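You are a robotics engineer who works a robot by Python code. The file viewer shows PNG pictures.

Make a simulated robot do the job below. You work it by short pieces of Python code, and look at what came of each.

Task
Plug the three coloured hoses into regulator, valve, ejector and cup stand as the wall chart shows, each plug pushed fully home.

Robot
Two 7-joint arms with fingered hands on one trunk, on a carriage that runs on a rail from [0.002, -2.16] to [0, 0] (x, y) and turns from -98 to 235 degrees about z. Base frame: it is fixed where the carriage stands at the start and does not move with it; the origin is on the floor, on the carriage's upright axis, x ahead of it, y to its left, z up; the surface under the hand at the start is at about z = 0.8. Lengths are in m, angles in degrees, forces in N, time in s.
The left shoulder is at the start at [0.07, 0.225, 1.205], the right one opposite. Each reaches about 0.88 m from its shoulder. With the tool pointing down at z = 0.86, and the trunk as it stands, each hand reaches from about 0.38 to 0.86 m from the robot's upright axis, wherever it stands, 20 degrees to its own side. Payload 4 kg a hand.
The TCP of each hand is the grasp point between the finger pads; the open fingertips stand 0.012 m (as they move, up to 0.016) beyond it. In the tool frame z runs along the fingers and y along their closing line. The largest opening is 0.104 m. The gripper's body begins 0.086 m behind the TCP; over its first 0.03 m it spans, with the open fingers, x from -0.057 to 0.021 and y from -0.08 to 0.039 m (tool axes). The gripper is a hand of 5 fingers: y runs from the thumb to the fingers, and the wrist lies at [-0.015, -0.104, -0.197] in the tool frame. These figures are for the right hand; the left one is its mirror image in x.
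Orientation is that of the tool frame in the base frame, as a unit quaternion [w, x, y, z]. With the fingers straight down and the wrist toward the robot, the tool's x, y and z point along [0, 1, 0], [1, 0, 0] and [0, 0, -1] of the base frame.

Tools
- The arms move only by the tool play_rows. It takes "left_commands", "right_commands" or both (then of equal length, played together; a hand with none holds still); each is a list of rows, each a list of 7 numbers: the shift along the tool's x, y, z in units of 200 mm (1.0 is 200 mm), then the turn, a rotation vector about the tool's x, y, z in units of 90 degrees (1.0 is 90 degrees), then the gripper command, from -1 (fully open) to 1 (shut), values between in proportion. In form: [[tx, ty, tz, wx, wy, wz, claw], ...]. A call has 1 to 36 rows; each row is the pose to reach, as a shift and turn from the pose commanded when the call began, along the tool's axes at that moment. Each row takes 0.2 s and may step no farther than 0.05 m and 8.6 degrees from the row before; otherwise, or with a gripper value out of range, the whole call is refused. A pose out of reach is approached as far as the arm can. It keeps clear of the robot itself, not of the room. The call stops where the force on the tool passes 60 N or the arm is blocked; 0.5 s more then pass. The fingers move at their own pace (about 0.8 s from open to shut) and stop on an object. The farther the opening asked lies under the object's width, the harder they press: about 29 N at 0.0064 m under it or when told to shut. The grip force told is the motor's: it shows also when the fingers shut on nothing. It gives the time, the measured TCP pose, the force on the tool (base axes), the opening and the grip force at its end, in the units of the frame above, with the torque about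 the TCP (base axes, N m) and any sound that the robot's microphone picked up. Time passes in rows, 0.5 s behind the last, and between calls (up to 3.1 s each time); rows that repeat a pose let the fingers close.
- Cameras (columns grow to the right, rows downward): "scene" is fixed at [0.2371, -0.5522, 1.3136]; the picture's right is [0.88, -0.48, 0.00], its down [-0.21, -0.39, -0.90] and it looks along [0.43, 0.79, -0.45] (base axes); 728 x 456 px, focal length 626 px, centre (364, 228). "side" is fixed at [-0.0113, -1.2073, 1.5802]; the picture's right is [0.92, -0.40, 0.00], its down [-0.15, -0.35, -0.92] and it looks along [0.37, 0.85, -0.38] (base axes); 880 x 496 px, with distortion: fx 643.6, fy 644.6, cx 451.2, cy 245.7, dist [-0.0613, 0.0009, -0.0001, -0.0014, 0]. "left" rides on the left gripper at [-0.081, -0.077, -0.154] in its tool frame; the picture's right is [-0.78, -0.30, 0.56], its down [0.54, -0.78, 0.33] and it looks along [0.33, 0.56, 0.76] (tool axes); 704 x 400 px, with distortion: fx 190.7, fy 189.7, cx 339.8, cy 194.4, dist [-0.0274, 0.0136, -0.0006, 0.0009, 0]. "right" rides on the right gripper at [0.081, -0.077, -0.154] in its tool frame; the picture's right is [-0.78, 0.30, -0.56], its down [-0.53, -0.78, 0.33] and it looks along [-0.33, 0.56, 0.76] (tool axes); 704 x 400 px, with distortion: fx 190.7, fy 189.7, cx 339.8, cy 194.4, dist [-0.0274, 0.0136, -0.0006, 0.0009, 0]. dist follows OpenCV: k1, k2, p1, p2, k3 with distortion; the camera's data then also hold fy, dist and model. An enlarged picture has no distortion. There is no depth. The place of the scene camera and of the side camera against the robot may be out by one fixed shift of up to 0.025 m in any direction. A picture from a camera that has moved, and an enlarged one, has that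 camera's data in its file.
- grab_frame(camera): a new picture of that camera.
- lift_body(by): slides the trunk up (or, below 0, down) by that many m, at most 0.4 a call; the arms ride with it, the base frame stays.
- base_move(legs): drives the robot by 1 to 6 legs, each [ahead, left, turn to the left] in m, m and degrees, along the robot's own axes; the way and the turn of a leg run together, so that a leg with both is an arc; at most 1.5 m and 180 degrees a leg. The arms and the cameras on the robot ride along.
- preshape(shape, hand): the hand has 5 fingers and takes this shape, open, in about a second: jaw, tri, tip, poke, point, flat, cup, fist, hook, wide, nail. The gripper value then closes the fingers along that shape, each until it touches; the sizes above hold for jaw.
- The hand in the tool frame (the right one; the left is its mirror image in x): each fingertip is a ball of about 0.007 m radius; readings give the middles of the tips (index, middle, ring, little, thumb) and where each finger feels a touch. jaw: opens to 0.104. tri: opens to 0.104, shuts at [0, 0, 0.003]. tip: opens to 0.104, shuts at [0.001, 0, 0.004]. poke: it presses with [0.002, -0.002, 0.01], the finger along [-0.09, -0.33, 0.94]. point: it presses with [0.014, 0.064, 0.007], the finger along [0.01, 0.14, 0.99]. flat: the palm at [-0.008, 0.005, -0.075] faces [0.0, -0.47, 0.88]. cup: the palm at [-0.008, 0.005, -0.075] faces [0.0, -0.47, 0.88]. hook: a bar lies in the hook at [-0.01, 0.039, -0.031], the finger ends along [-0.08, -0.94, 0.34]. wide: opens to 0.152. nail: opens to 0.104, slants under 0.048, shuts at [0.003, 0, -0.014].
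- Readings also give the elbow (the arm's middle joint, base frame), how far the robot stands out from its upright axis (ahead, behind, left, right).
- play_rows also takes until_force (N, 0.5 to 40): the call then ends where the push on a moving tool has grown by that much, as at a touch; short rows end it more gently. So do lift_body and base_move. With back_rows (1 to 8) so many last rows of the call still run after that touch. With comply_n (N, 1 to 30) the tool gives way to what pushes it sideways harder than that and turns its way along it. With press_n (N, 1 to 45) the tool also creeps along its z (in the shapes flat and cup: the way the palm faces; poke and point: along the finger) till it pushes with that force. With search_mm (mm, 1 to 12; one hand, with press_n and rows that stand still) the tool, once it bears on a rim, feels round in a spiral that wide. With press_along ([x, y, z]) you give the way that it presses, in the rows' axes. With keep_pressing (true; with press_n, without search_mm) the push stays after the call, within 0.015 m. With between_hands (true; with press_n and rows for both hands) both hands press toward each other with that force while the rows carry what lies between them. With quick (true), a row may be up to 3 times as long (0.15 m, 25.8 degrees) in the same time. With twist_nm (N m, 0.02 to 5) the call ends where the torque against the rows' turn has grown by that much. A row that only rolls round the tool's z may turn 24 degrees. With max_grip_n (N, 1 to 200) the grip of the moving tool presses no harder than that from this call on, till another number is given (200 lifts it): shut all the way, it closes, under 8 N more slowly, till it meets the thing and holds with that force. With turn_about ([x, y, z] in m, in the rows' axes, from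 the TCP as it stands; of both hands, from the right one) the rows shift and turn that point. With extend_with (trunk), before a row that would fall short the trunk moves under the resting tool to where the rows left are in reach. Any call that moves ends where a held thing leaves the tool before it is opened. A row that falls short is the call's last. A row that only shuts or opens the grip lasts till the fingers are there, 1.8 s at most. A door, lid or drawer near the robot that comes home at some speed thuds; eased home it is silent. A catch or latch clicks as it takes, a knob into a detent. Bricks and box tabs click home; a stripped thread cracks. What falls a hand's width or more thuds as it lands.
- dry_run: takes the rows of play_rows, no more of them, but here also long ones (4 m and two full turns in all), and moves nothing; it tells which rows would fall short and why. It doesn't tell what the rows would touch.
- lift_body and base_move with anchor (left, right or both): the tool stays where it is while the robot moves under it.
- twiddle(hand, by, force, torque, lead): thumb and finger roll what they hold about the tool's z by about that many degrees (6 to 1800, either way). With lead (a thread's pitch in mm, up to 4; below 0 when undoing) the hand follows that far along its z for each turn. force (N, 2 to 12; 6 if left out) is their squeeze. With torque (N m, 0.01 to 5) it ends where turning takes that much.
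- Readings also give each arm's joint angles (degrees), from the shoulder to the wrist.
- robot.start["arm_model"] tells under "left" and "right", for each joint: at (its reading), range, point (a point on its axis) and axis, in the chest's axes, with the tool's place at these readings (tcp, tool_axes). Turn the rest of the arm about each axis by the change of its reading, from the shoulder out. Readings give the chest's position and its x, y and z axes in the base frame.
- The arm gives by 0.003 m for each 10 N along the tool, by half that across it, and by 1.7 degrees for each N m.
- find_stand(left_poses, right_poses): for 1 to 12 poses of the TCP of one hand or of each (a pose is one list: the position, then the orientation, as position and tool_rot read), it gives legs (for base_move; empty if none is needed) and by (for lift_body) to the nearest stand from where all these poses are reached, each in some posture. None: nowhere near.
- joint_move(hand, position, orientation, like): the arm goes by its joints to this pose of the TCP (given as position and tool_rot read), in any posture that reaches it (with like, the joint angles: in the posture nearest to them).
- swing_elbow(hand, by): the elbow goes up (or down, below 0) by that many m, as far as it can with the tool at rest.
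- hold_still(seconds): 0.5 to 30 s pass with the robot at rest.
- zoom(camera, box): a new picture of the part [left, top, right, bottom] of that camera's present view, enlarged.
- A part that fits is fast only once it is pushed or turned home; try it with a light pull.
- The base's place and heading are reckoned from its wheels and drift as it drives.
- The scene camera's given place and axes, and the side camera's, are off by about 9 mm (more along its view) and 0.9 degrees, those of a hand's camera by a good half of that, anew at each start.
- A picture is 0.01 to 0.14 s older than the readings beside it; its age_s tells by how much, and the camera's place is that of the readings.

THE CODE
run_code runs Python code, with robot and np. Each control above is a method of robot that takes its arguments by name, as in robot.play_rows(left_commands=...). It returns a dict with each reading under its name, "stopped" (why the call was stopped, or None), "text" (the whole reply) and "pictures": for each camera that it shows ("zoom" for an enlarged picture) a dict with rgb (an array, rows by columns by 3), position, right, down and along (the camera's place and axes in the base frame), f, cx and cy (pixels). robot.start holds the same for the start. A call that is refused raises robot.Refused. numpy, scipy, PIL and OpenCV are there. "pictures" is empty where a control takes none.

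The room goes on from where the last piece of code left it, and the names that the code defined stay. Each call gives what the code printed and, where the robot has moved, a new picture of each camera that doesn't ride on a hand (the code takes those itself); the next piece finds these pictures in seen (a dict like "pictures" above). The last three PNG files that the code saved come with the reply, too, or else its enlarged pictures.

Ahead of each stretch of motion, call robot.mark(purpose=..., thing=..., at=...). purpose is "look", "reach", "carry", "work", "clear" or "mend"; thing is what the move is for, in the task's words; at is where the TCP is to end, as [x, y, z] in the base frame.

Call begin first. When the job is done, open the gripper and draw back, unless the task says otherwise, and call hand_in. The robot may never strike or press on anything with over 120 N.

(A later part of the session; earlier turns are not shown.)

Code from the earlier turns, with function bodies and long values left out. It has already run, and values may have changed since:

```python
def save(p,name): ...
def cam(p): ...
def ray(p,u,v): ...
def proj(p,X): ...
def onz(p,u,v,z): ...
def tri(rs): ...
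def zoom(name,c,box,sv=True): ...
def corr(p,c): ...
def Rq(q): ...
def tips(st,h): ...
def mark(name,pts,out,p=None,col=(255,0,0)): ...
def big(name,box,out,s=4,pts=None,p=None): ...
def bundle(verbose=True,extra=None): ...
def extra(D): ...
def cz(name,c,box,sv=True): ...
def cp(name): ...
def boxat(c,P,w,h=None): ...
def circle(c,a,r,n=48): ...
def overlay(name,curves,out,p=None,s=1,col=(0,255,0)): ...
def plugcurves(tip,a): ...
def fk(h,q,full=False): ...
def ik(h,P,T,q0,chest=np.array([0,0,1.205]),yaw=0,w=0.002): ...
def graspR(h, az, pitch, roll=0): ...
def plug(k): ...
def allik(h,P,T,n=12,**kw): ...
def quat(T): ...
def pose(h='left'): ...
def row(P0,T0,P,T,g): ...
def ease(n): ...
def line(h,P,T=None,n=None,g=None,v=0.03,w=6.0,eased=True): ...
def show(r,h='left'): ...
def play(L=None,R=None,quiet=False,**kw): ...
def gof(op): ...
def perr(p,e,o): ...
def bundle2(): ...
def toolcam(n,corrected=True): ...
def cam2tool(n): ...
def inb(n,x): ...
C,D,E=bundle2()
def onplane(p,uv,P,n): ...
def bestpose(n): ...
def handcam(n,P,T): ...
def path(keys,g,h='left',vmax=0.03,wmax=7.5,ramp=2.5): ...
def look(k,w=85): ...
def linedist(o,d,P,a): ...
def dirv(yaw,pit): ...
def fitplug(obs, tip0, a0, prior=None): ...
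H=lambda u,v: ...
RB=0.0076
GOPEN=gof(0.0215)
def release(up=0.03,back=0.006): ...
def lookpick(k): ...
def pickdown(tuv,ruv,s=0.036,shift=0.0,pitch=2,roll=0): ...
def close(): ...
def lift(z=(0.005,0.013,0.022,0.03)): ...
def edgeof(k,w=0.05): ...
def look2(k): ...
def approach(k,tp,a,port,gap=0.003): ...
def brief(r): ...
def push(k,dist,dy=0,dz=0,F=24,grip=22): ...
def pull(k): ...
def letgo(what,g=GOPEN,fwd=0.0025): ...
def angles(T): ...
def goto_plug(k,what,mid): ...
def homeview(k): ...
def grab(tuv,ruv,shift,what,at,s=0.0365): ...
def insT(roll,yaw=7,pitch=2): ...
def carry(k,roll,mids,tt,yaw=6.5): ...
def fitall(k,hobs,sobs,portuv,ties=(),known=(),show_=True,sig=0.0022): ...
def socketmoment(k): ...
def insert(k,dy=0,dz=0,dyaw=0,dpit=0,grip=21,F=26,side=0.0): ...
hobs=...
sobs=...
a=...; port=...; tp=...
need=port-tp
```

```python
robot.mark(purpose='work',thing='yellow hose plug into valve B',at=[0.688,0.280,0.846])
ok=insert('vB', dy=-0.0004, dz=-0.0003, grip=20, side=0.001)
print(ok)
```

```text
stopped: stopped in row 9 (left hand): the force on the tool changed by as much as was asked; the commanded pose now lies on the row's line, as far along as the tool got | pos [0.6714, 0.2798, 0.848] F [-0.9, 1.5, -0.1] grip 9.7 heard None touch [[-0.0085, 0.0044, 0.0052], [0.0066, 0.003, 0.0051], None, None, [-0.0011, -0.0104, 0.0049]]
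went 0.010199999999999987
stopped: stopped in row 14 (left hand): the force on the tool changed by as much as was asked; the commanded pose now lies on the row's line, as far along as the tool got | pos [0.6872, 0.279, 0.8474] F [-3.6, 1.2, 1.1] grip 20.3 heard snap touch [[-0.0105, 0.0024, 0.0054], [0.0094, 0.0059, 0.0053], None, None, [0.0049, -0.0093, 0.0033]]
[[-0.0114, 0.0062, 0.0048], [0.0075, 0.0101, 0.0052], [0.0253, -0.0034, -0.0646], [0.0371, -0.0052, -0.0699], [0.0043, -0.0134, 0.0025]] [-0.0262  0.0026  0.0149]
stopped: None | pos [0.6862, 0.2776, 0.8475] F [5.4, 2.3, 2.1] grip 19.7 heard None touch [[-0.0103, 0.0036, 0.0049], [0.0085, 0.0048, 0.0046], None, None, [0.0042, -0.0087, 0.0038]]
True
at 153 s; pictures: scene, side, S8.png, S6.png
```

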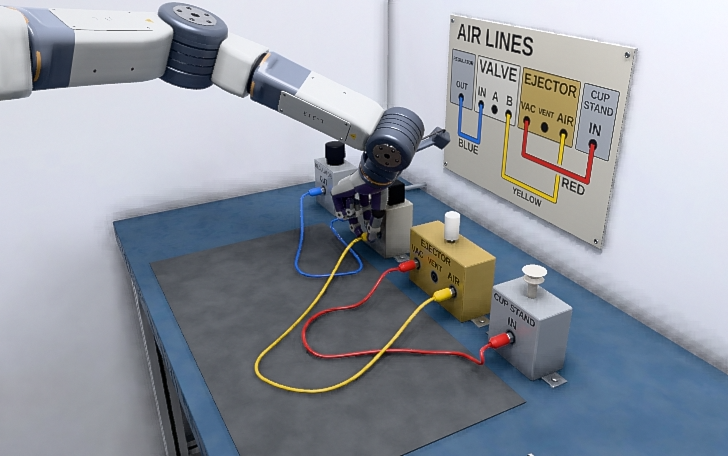

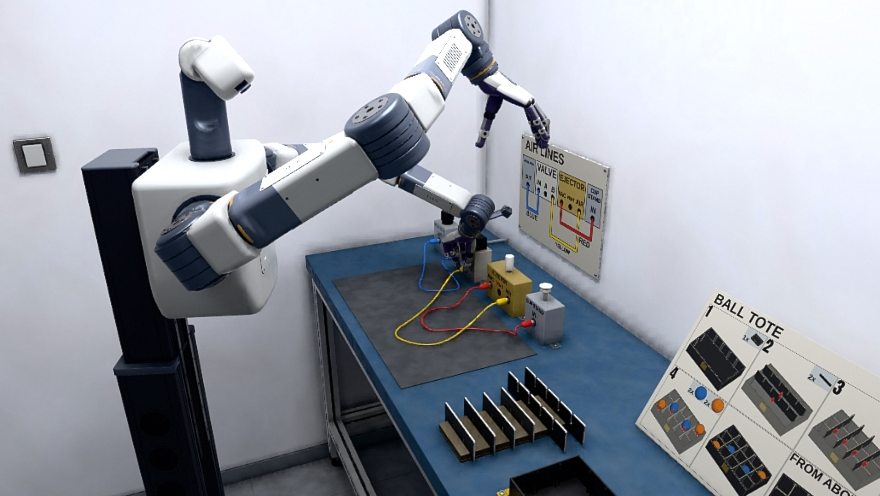

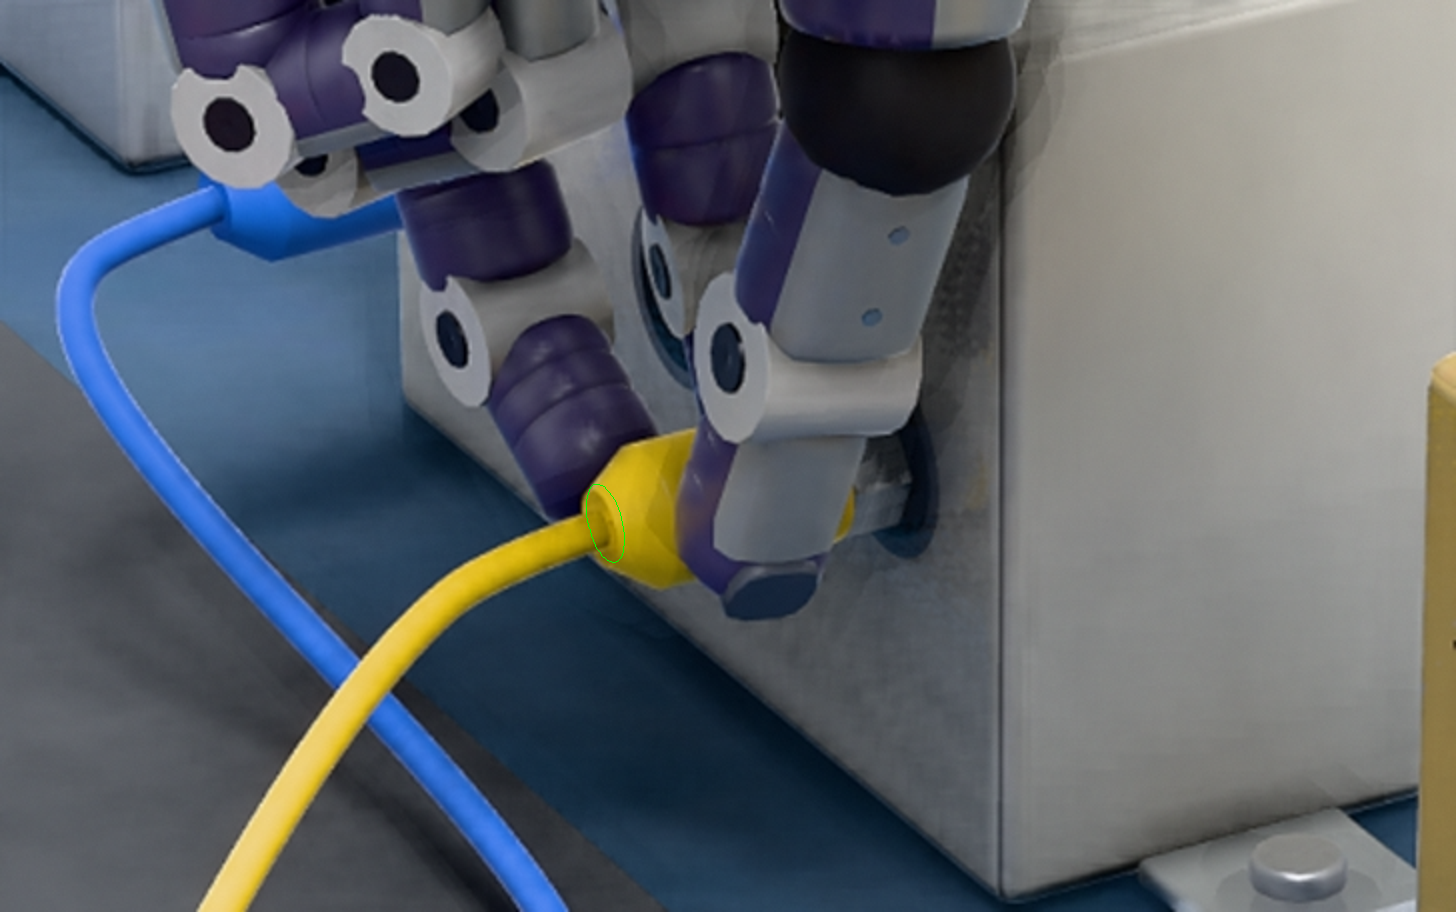

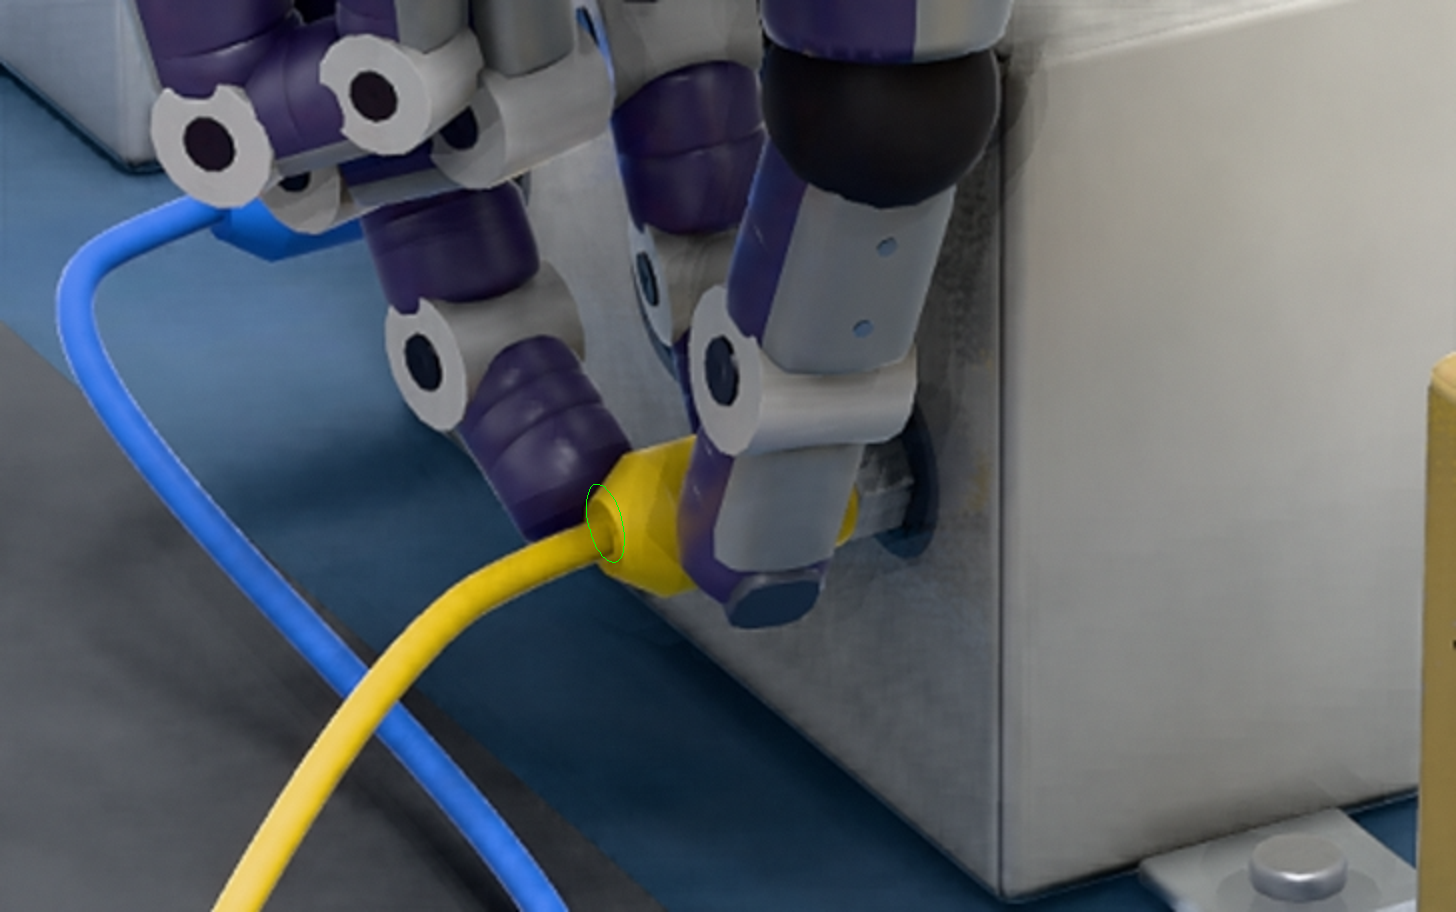

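```python
P0,T0=pose(); up=-T0[:,2]; Pe=np.array([0.56,0.29,1.00])
robot.mark(purpose='clear',thing='yellow hose plug in valve B',at=[float(v) for v in Pe])
g=GOPEN
rows=[row(P0,T0,P0+[0.001,0,0],T0,g)]*2+[row(P0,T0,P0+up*u+[x,0,0],T0,g) for x,u in ((0.0005,0.007),(-0.003,0.02),(-0.010,0.036))]
P1=P0+up*0.036+[-0.010,0,0]
for s,gg in zip((0.14,0.32,0.52,0.72,0.87,0.96,1.0),np.linspace(g,-1,8)[1:]):
    rows.append(row(P0,T0,P1+(Pe-P1)*s,T0,float(gg)))
r=play(rows,quiet=True); print(r['stopped'],r['left_position'],r['left_opening'],r['left_force'],r.get('heard'))
homeview('vB')
from PIL import Image
ims=[]
for k in ['OUT','vIN','vB','VAC','AIR','cIN']:
    z=robot.zoom(camera='scene',box=boxat('scene',D[k]+[-0.018,0,0.008],85))
    ims.append(z['pictures']['zoom']['rgb'])
print([i.shape for i in ims])
Image.fromarray(np.vstack([np.hstack(ims[0:2]),np.hstack(ims[2:4]),np.hstack(ims[4:6])]).astype('uint8')).save('all6.png')
```

```text
None [0.5588, 0.2915, 0.9988] 0.0964 [0.1, 0.7, 0.1] None
[(456, 728, 3), (456, 728, 3), (456, 728, 3), (456, 728, 3), (456, 728, 3), (456, 728, 3)]
at 156 s; pictures: scene, side, S6.png, all6.png
```

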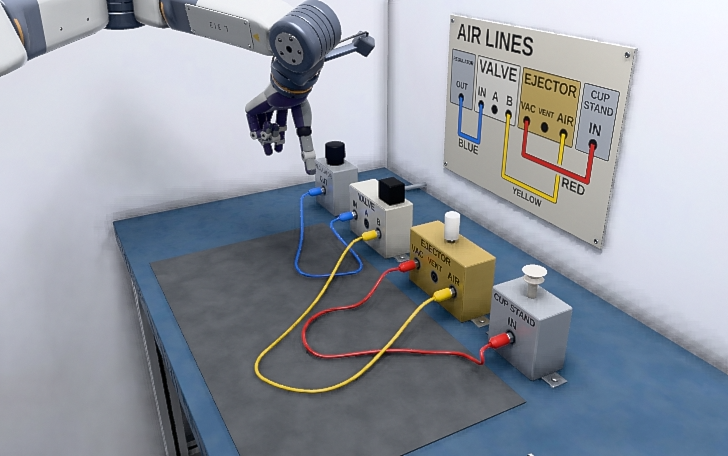

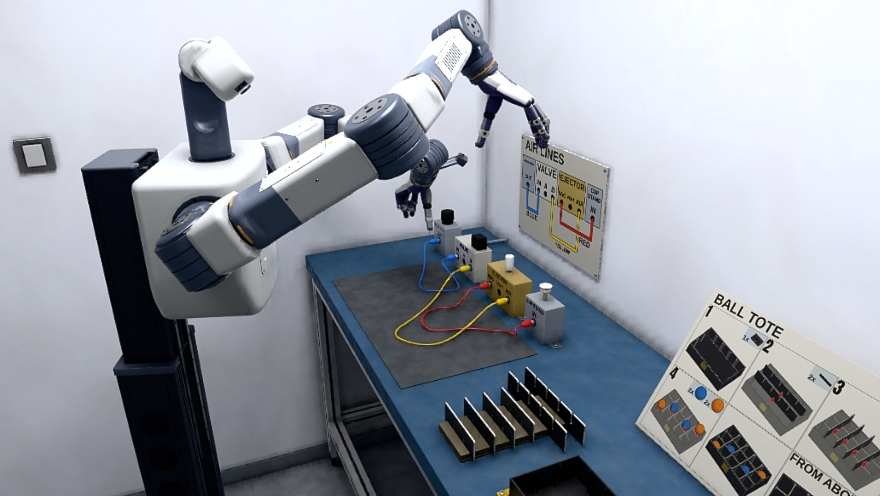

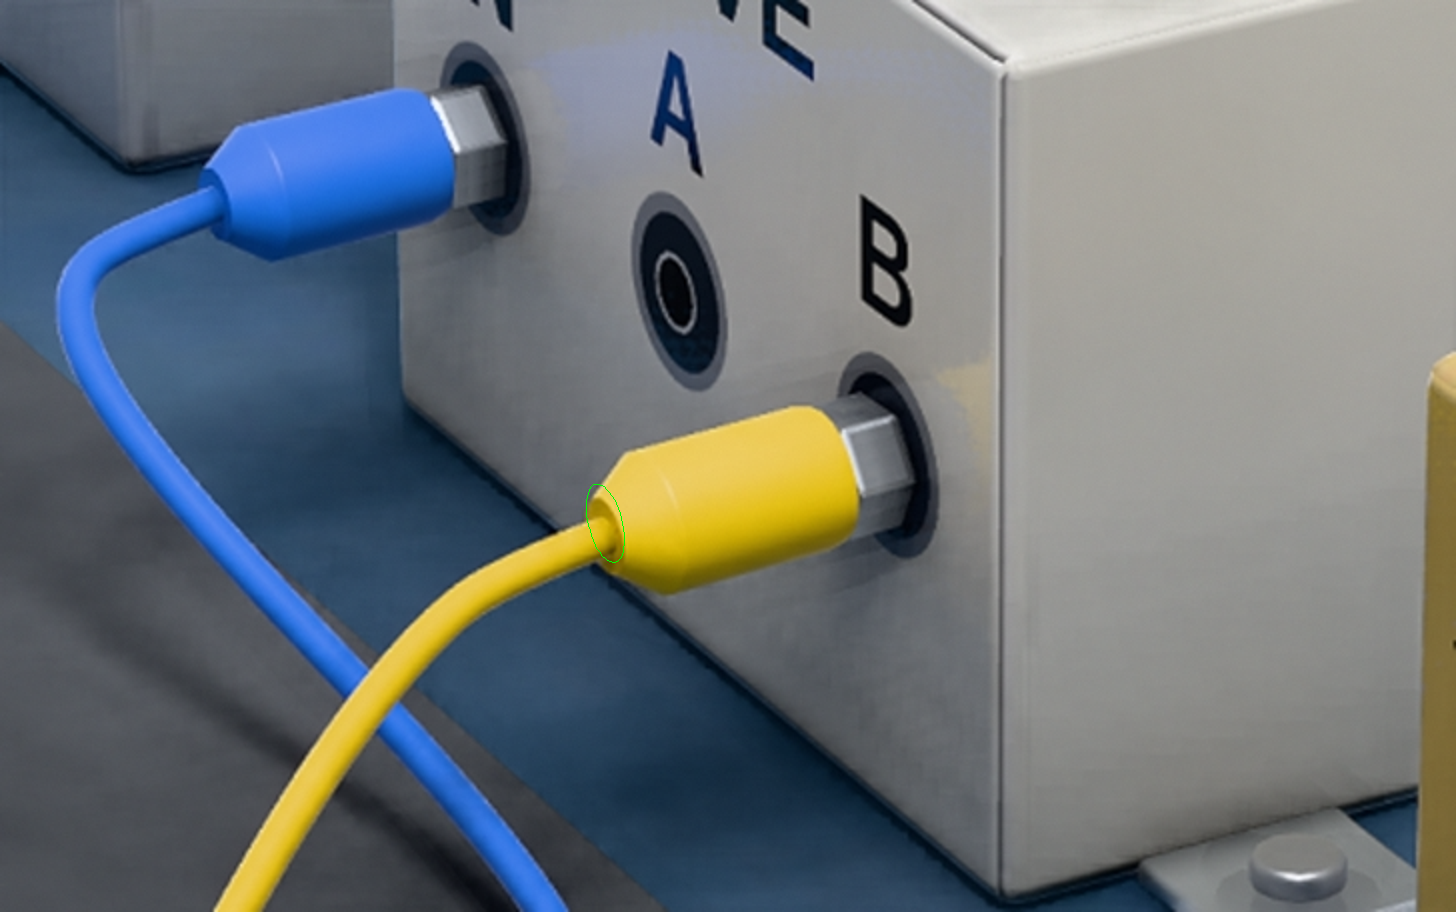

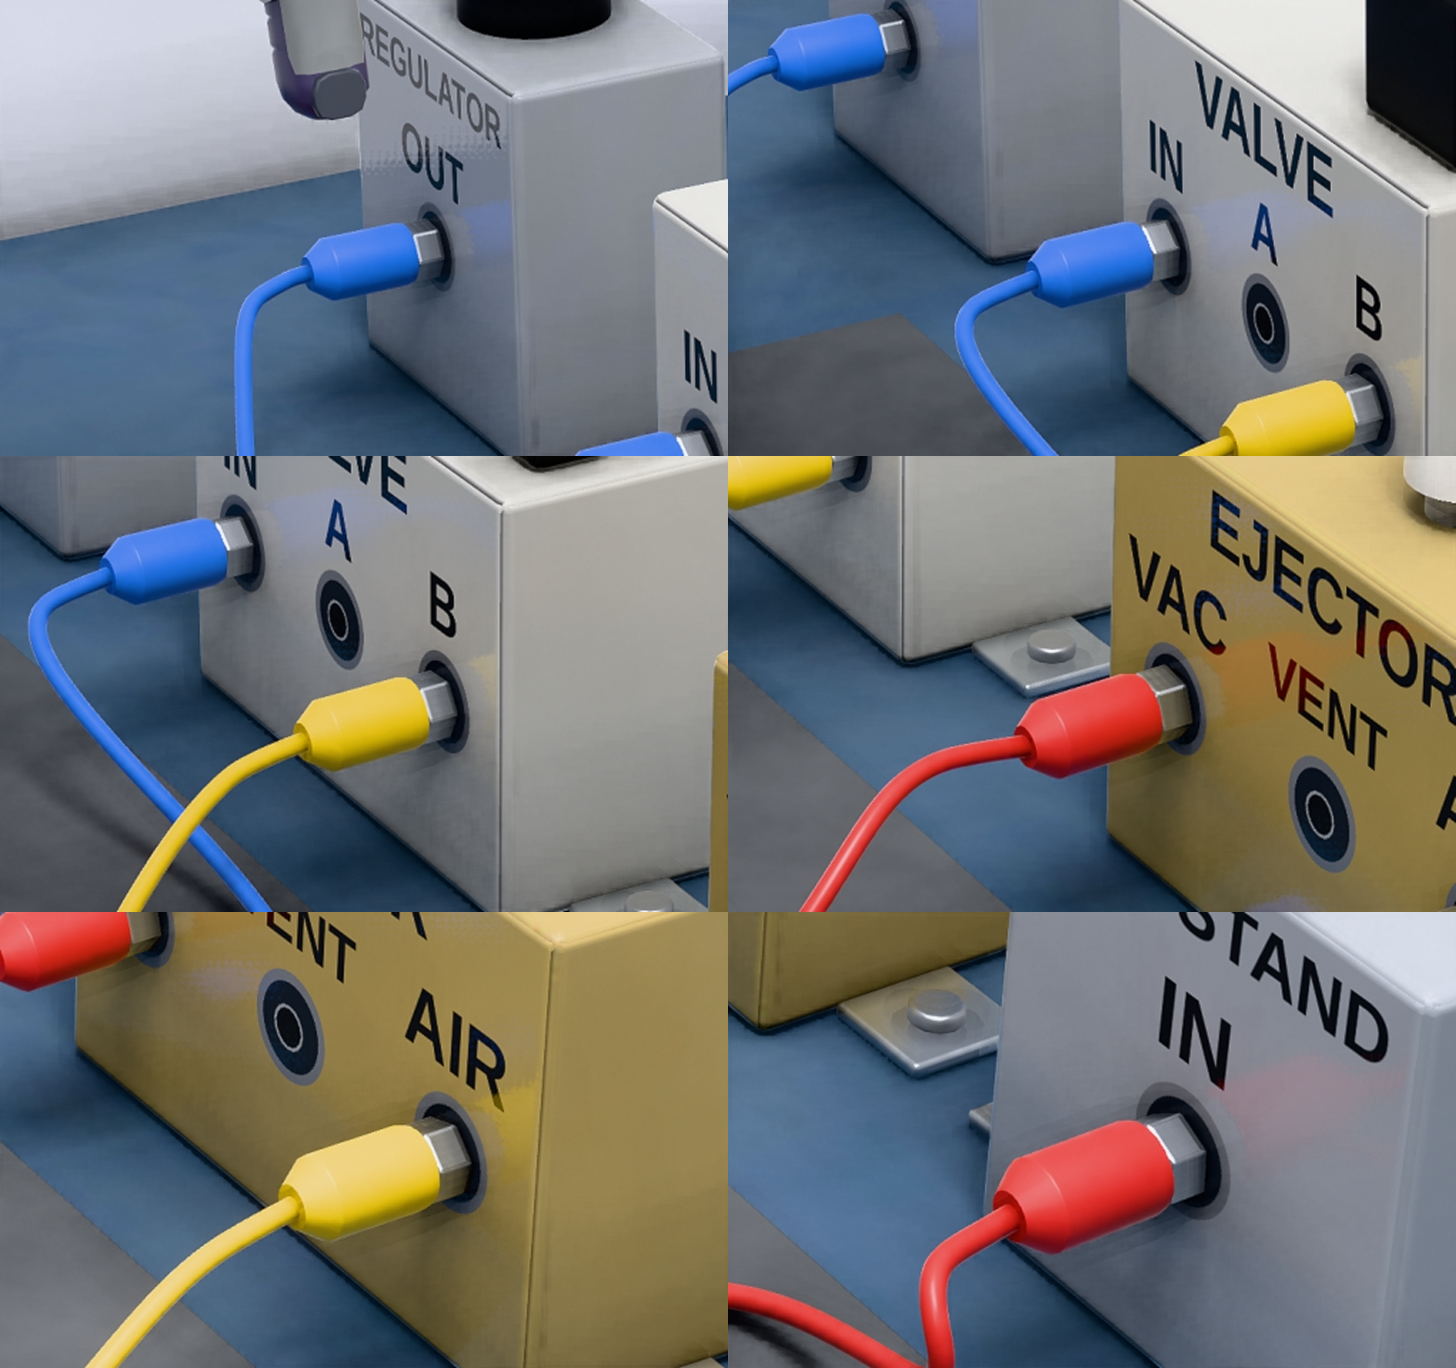

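Request:
hand_in()

```text
Handed in.
```

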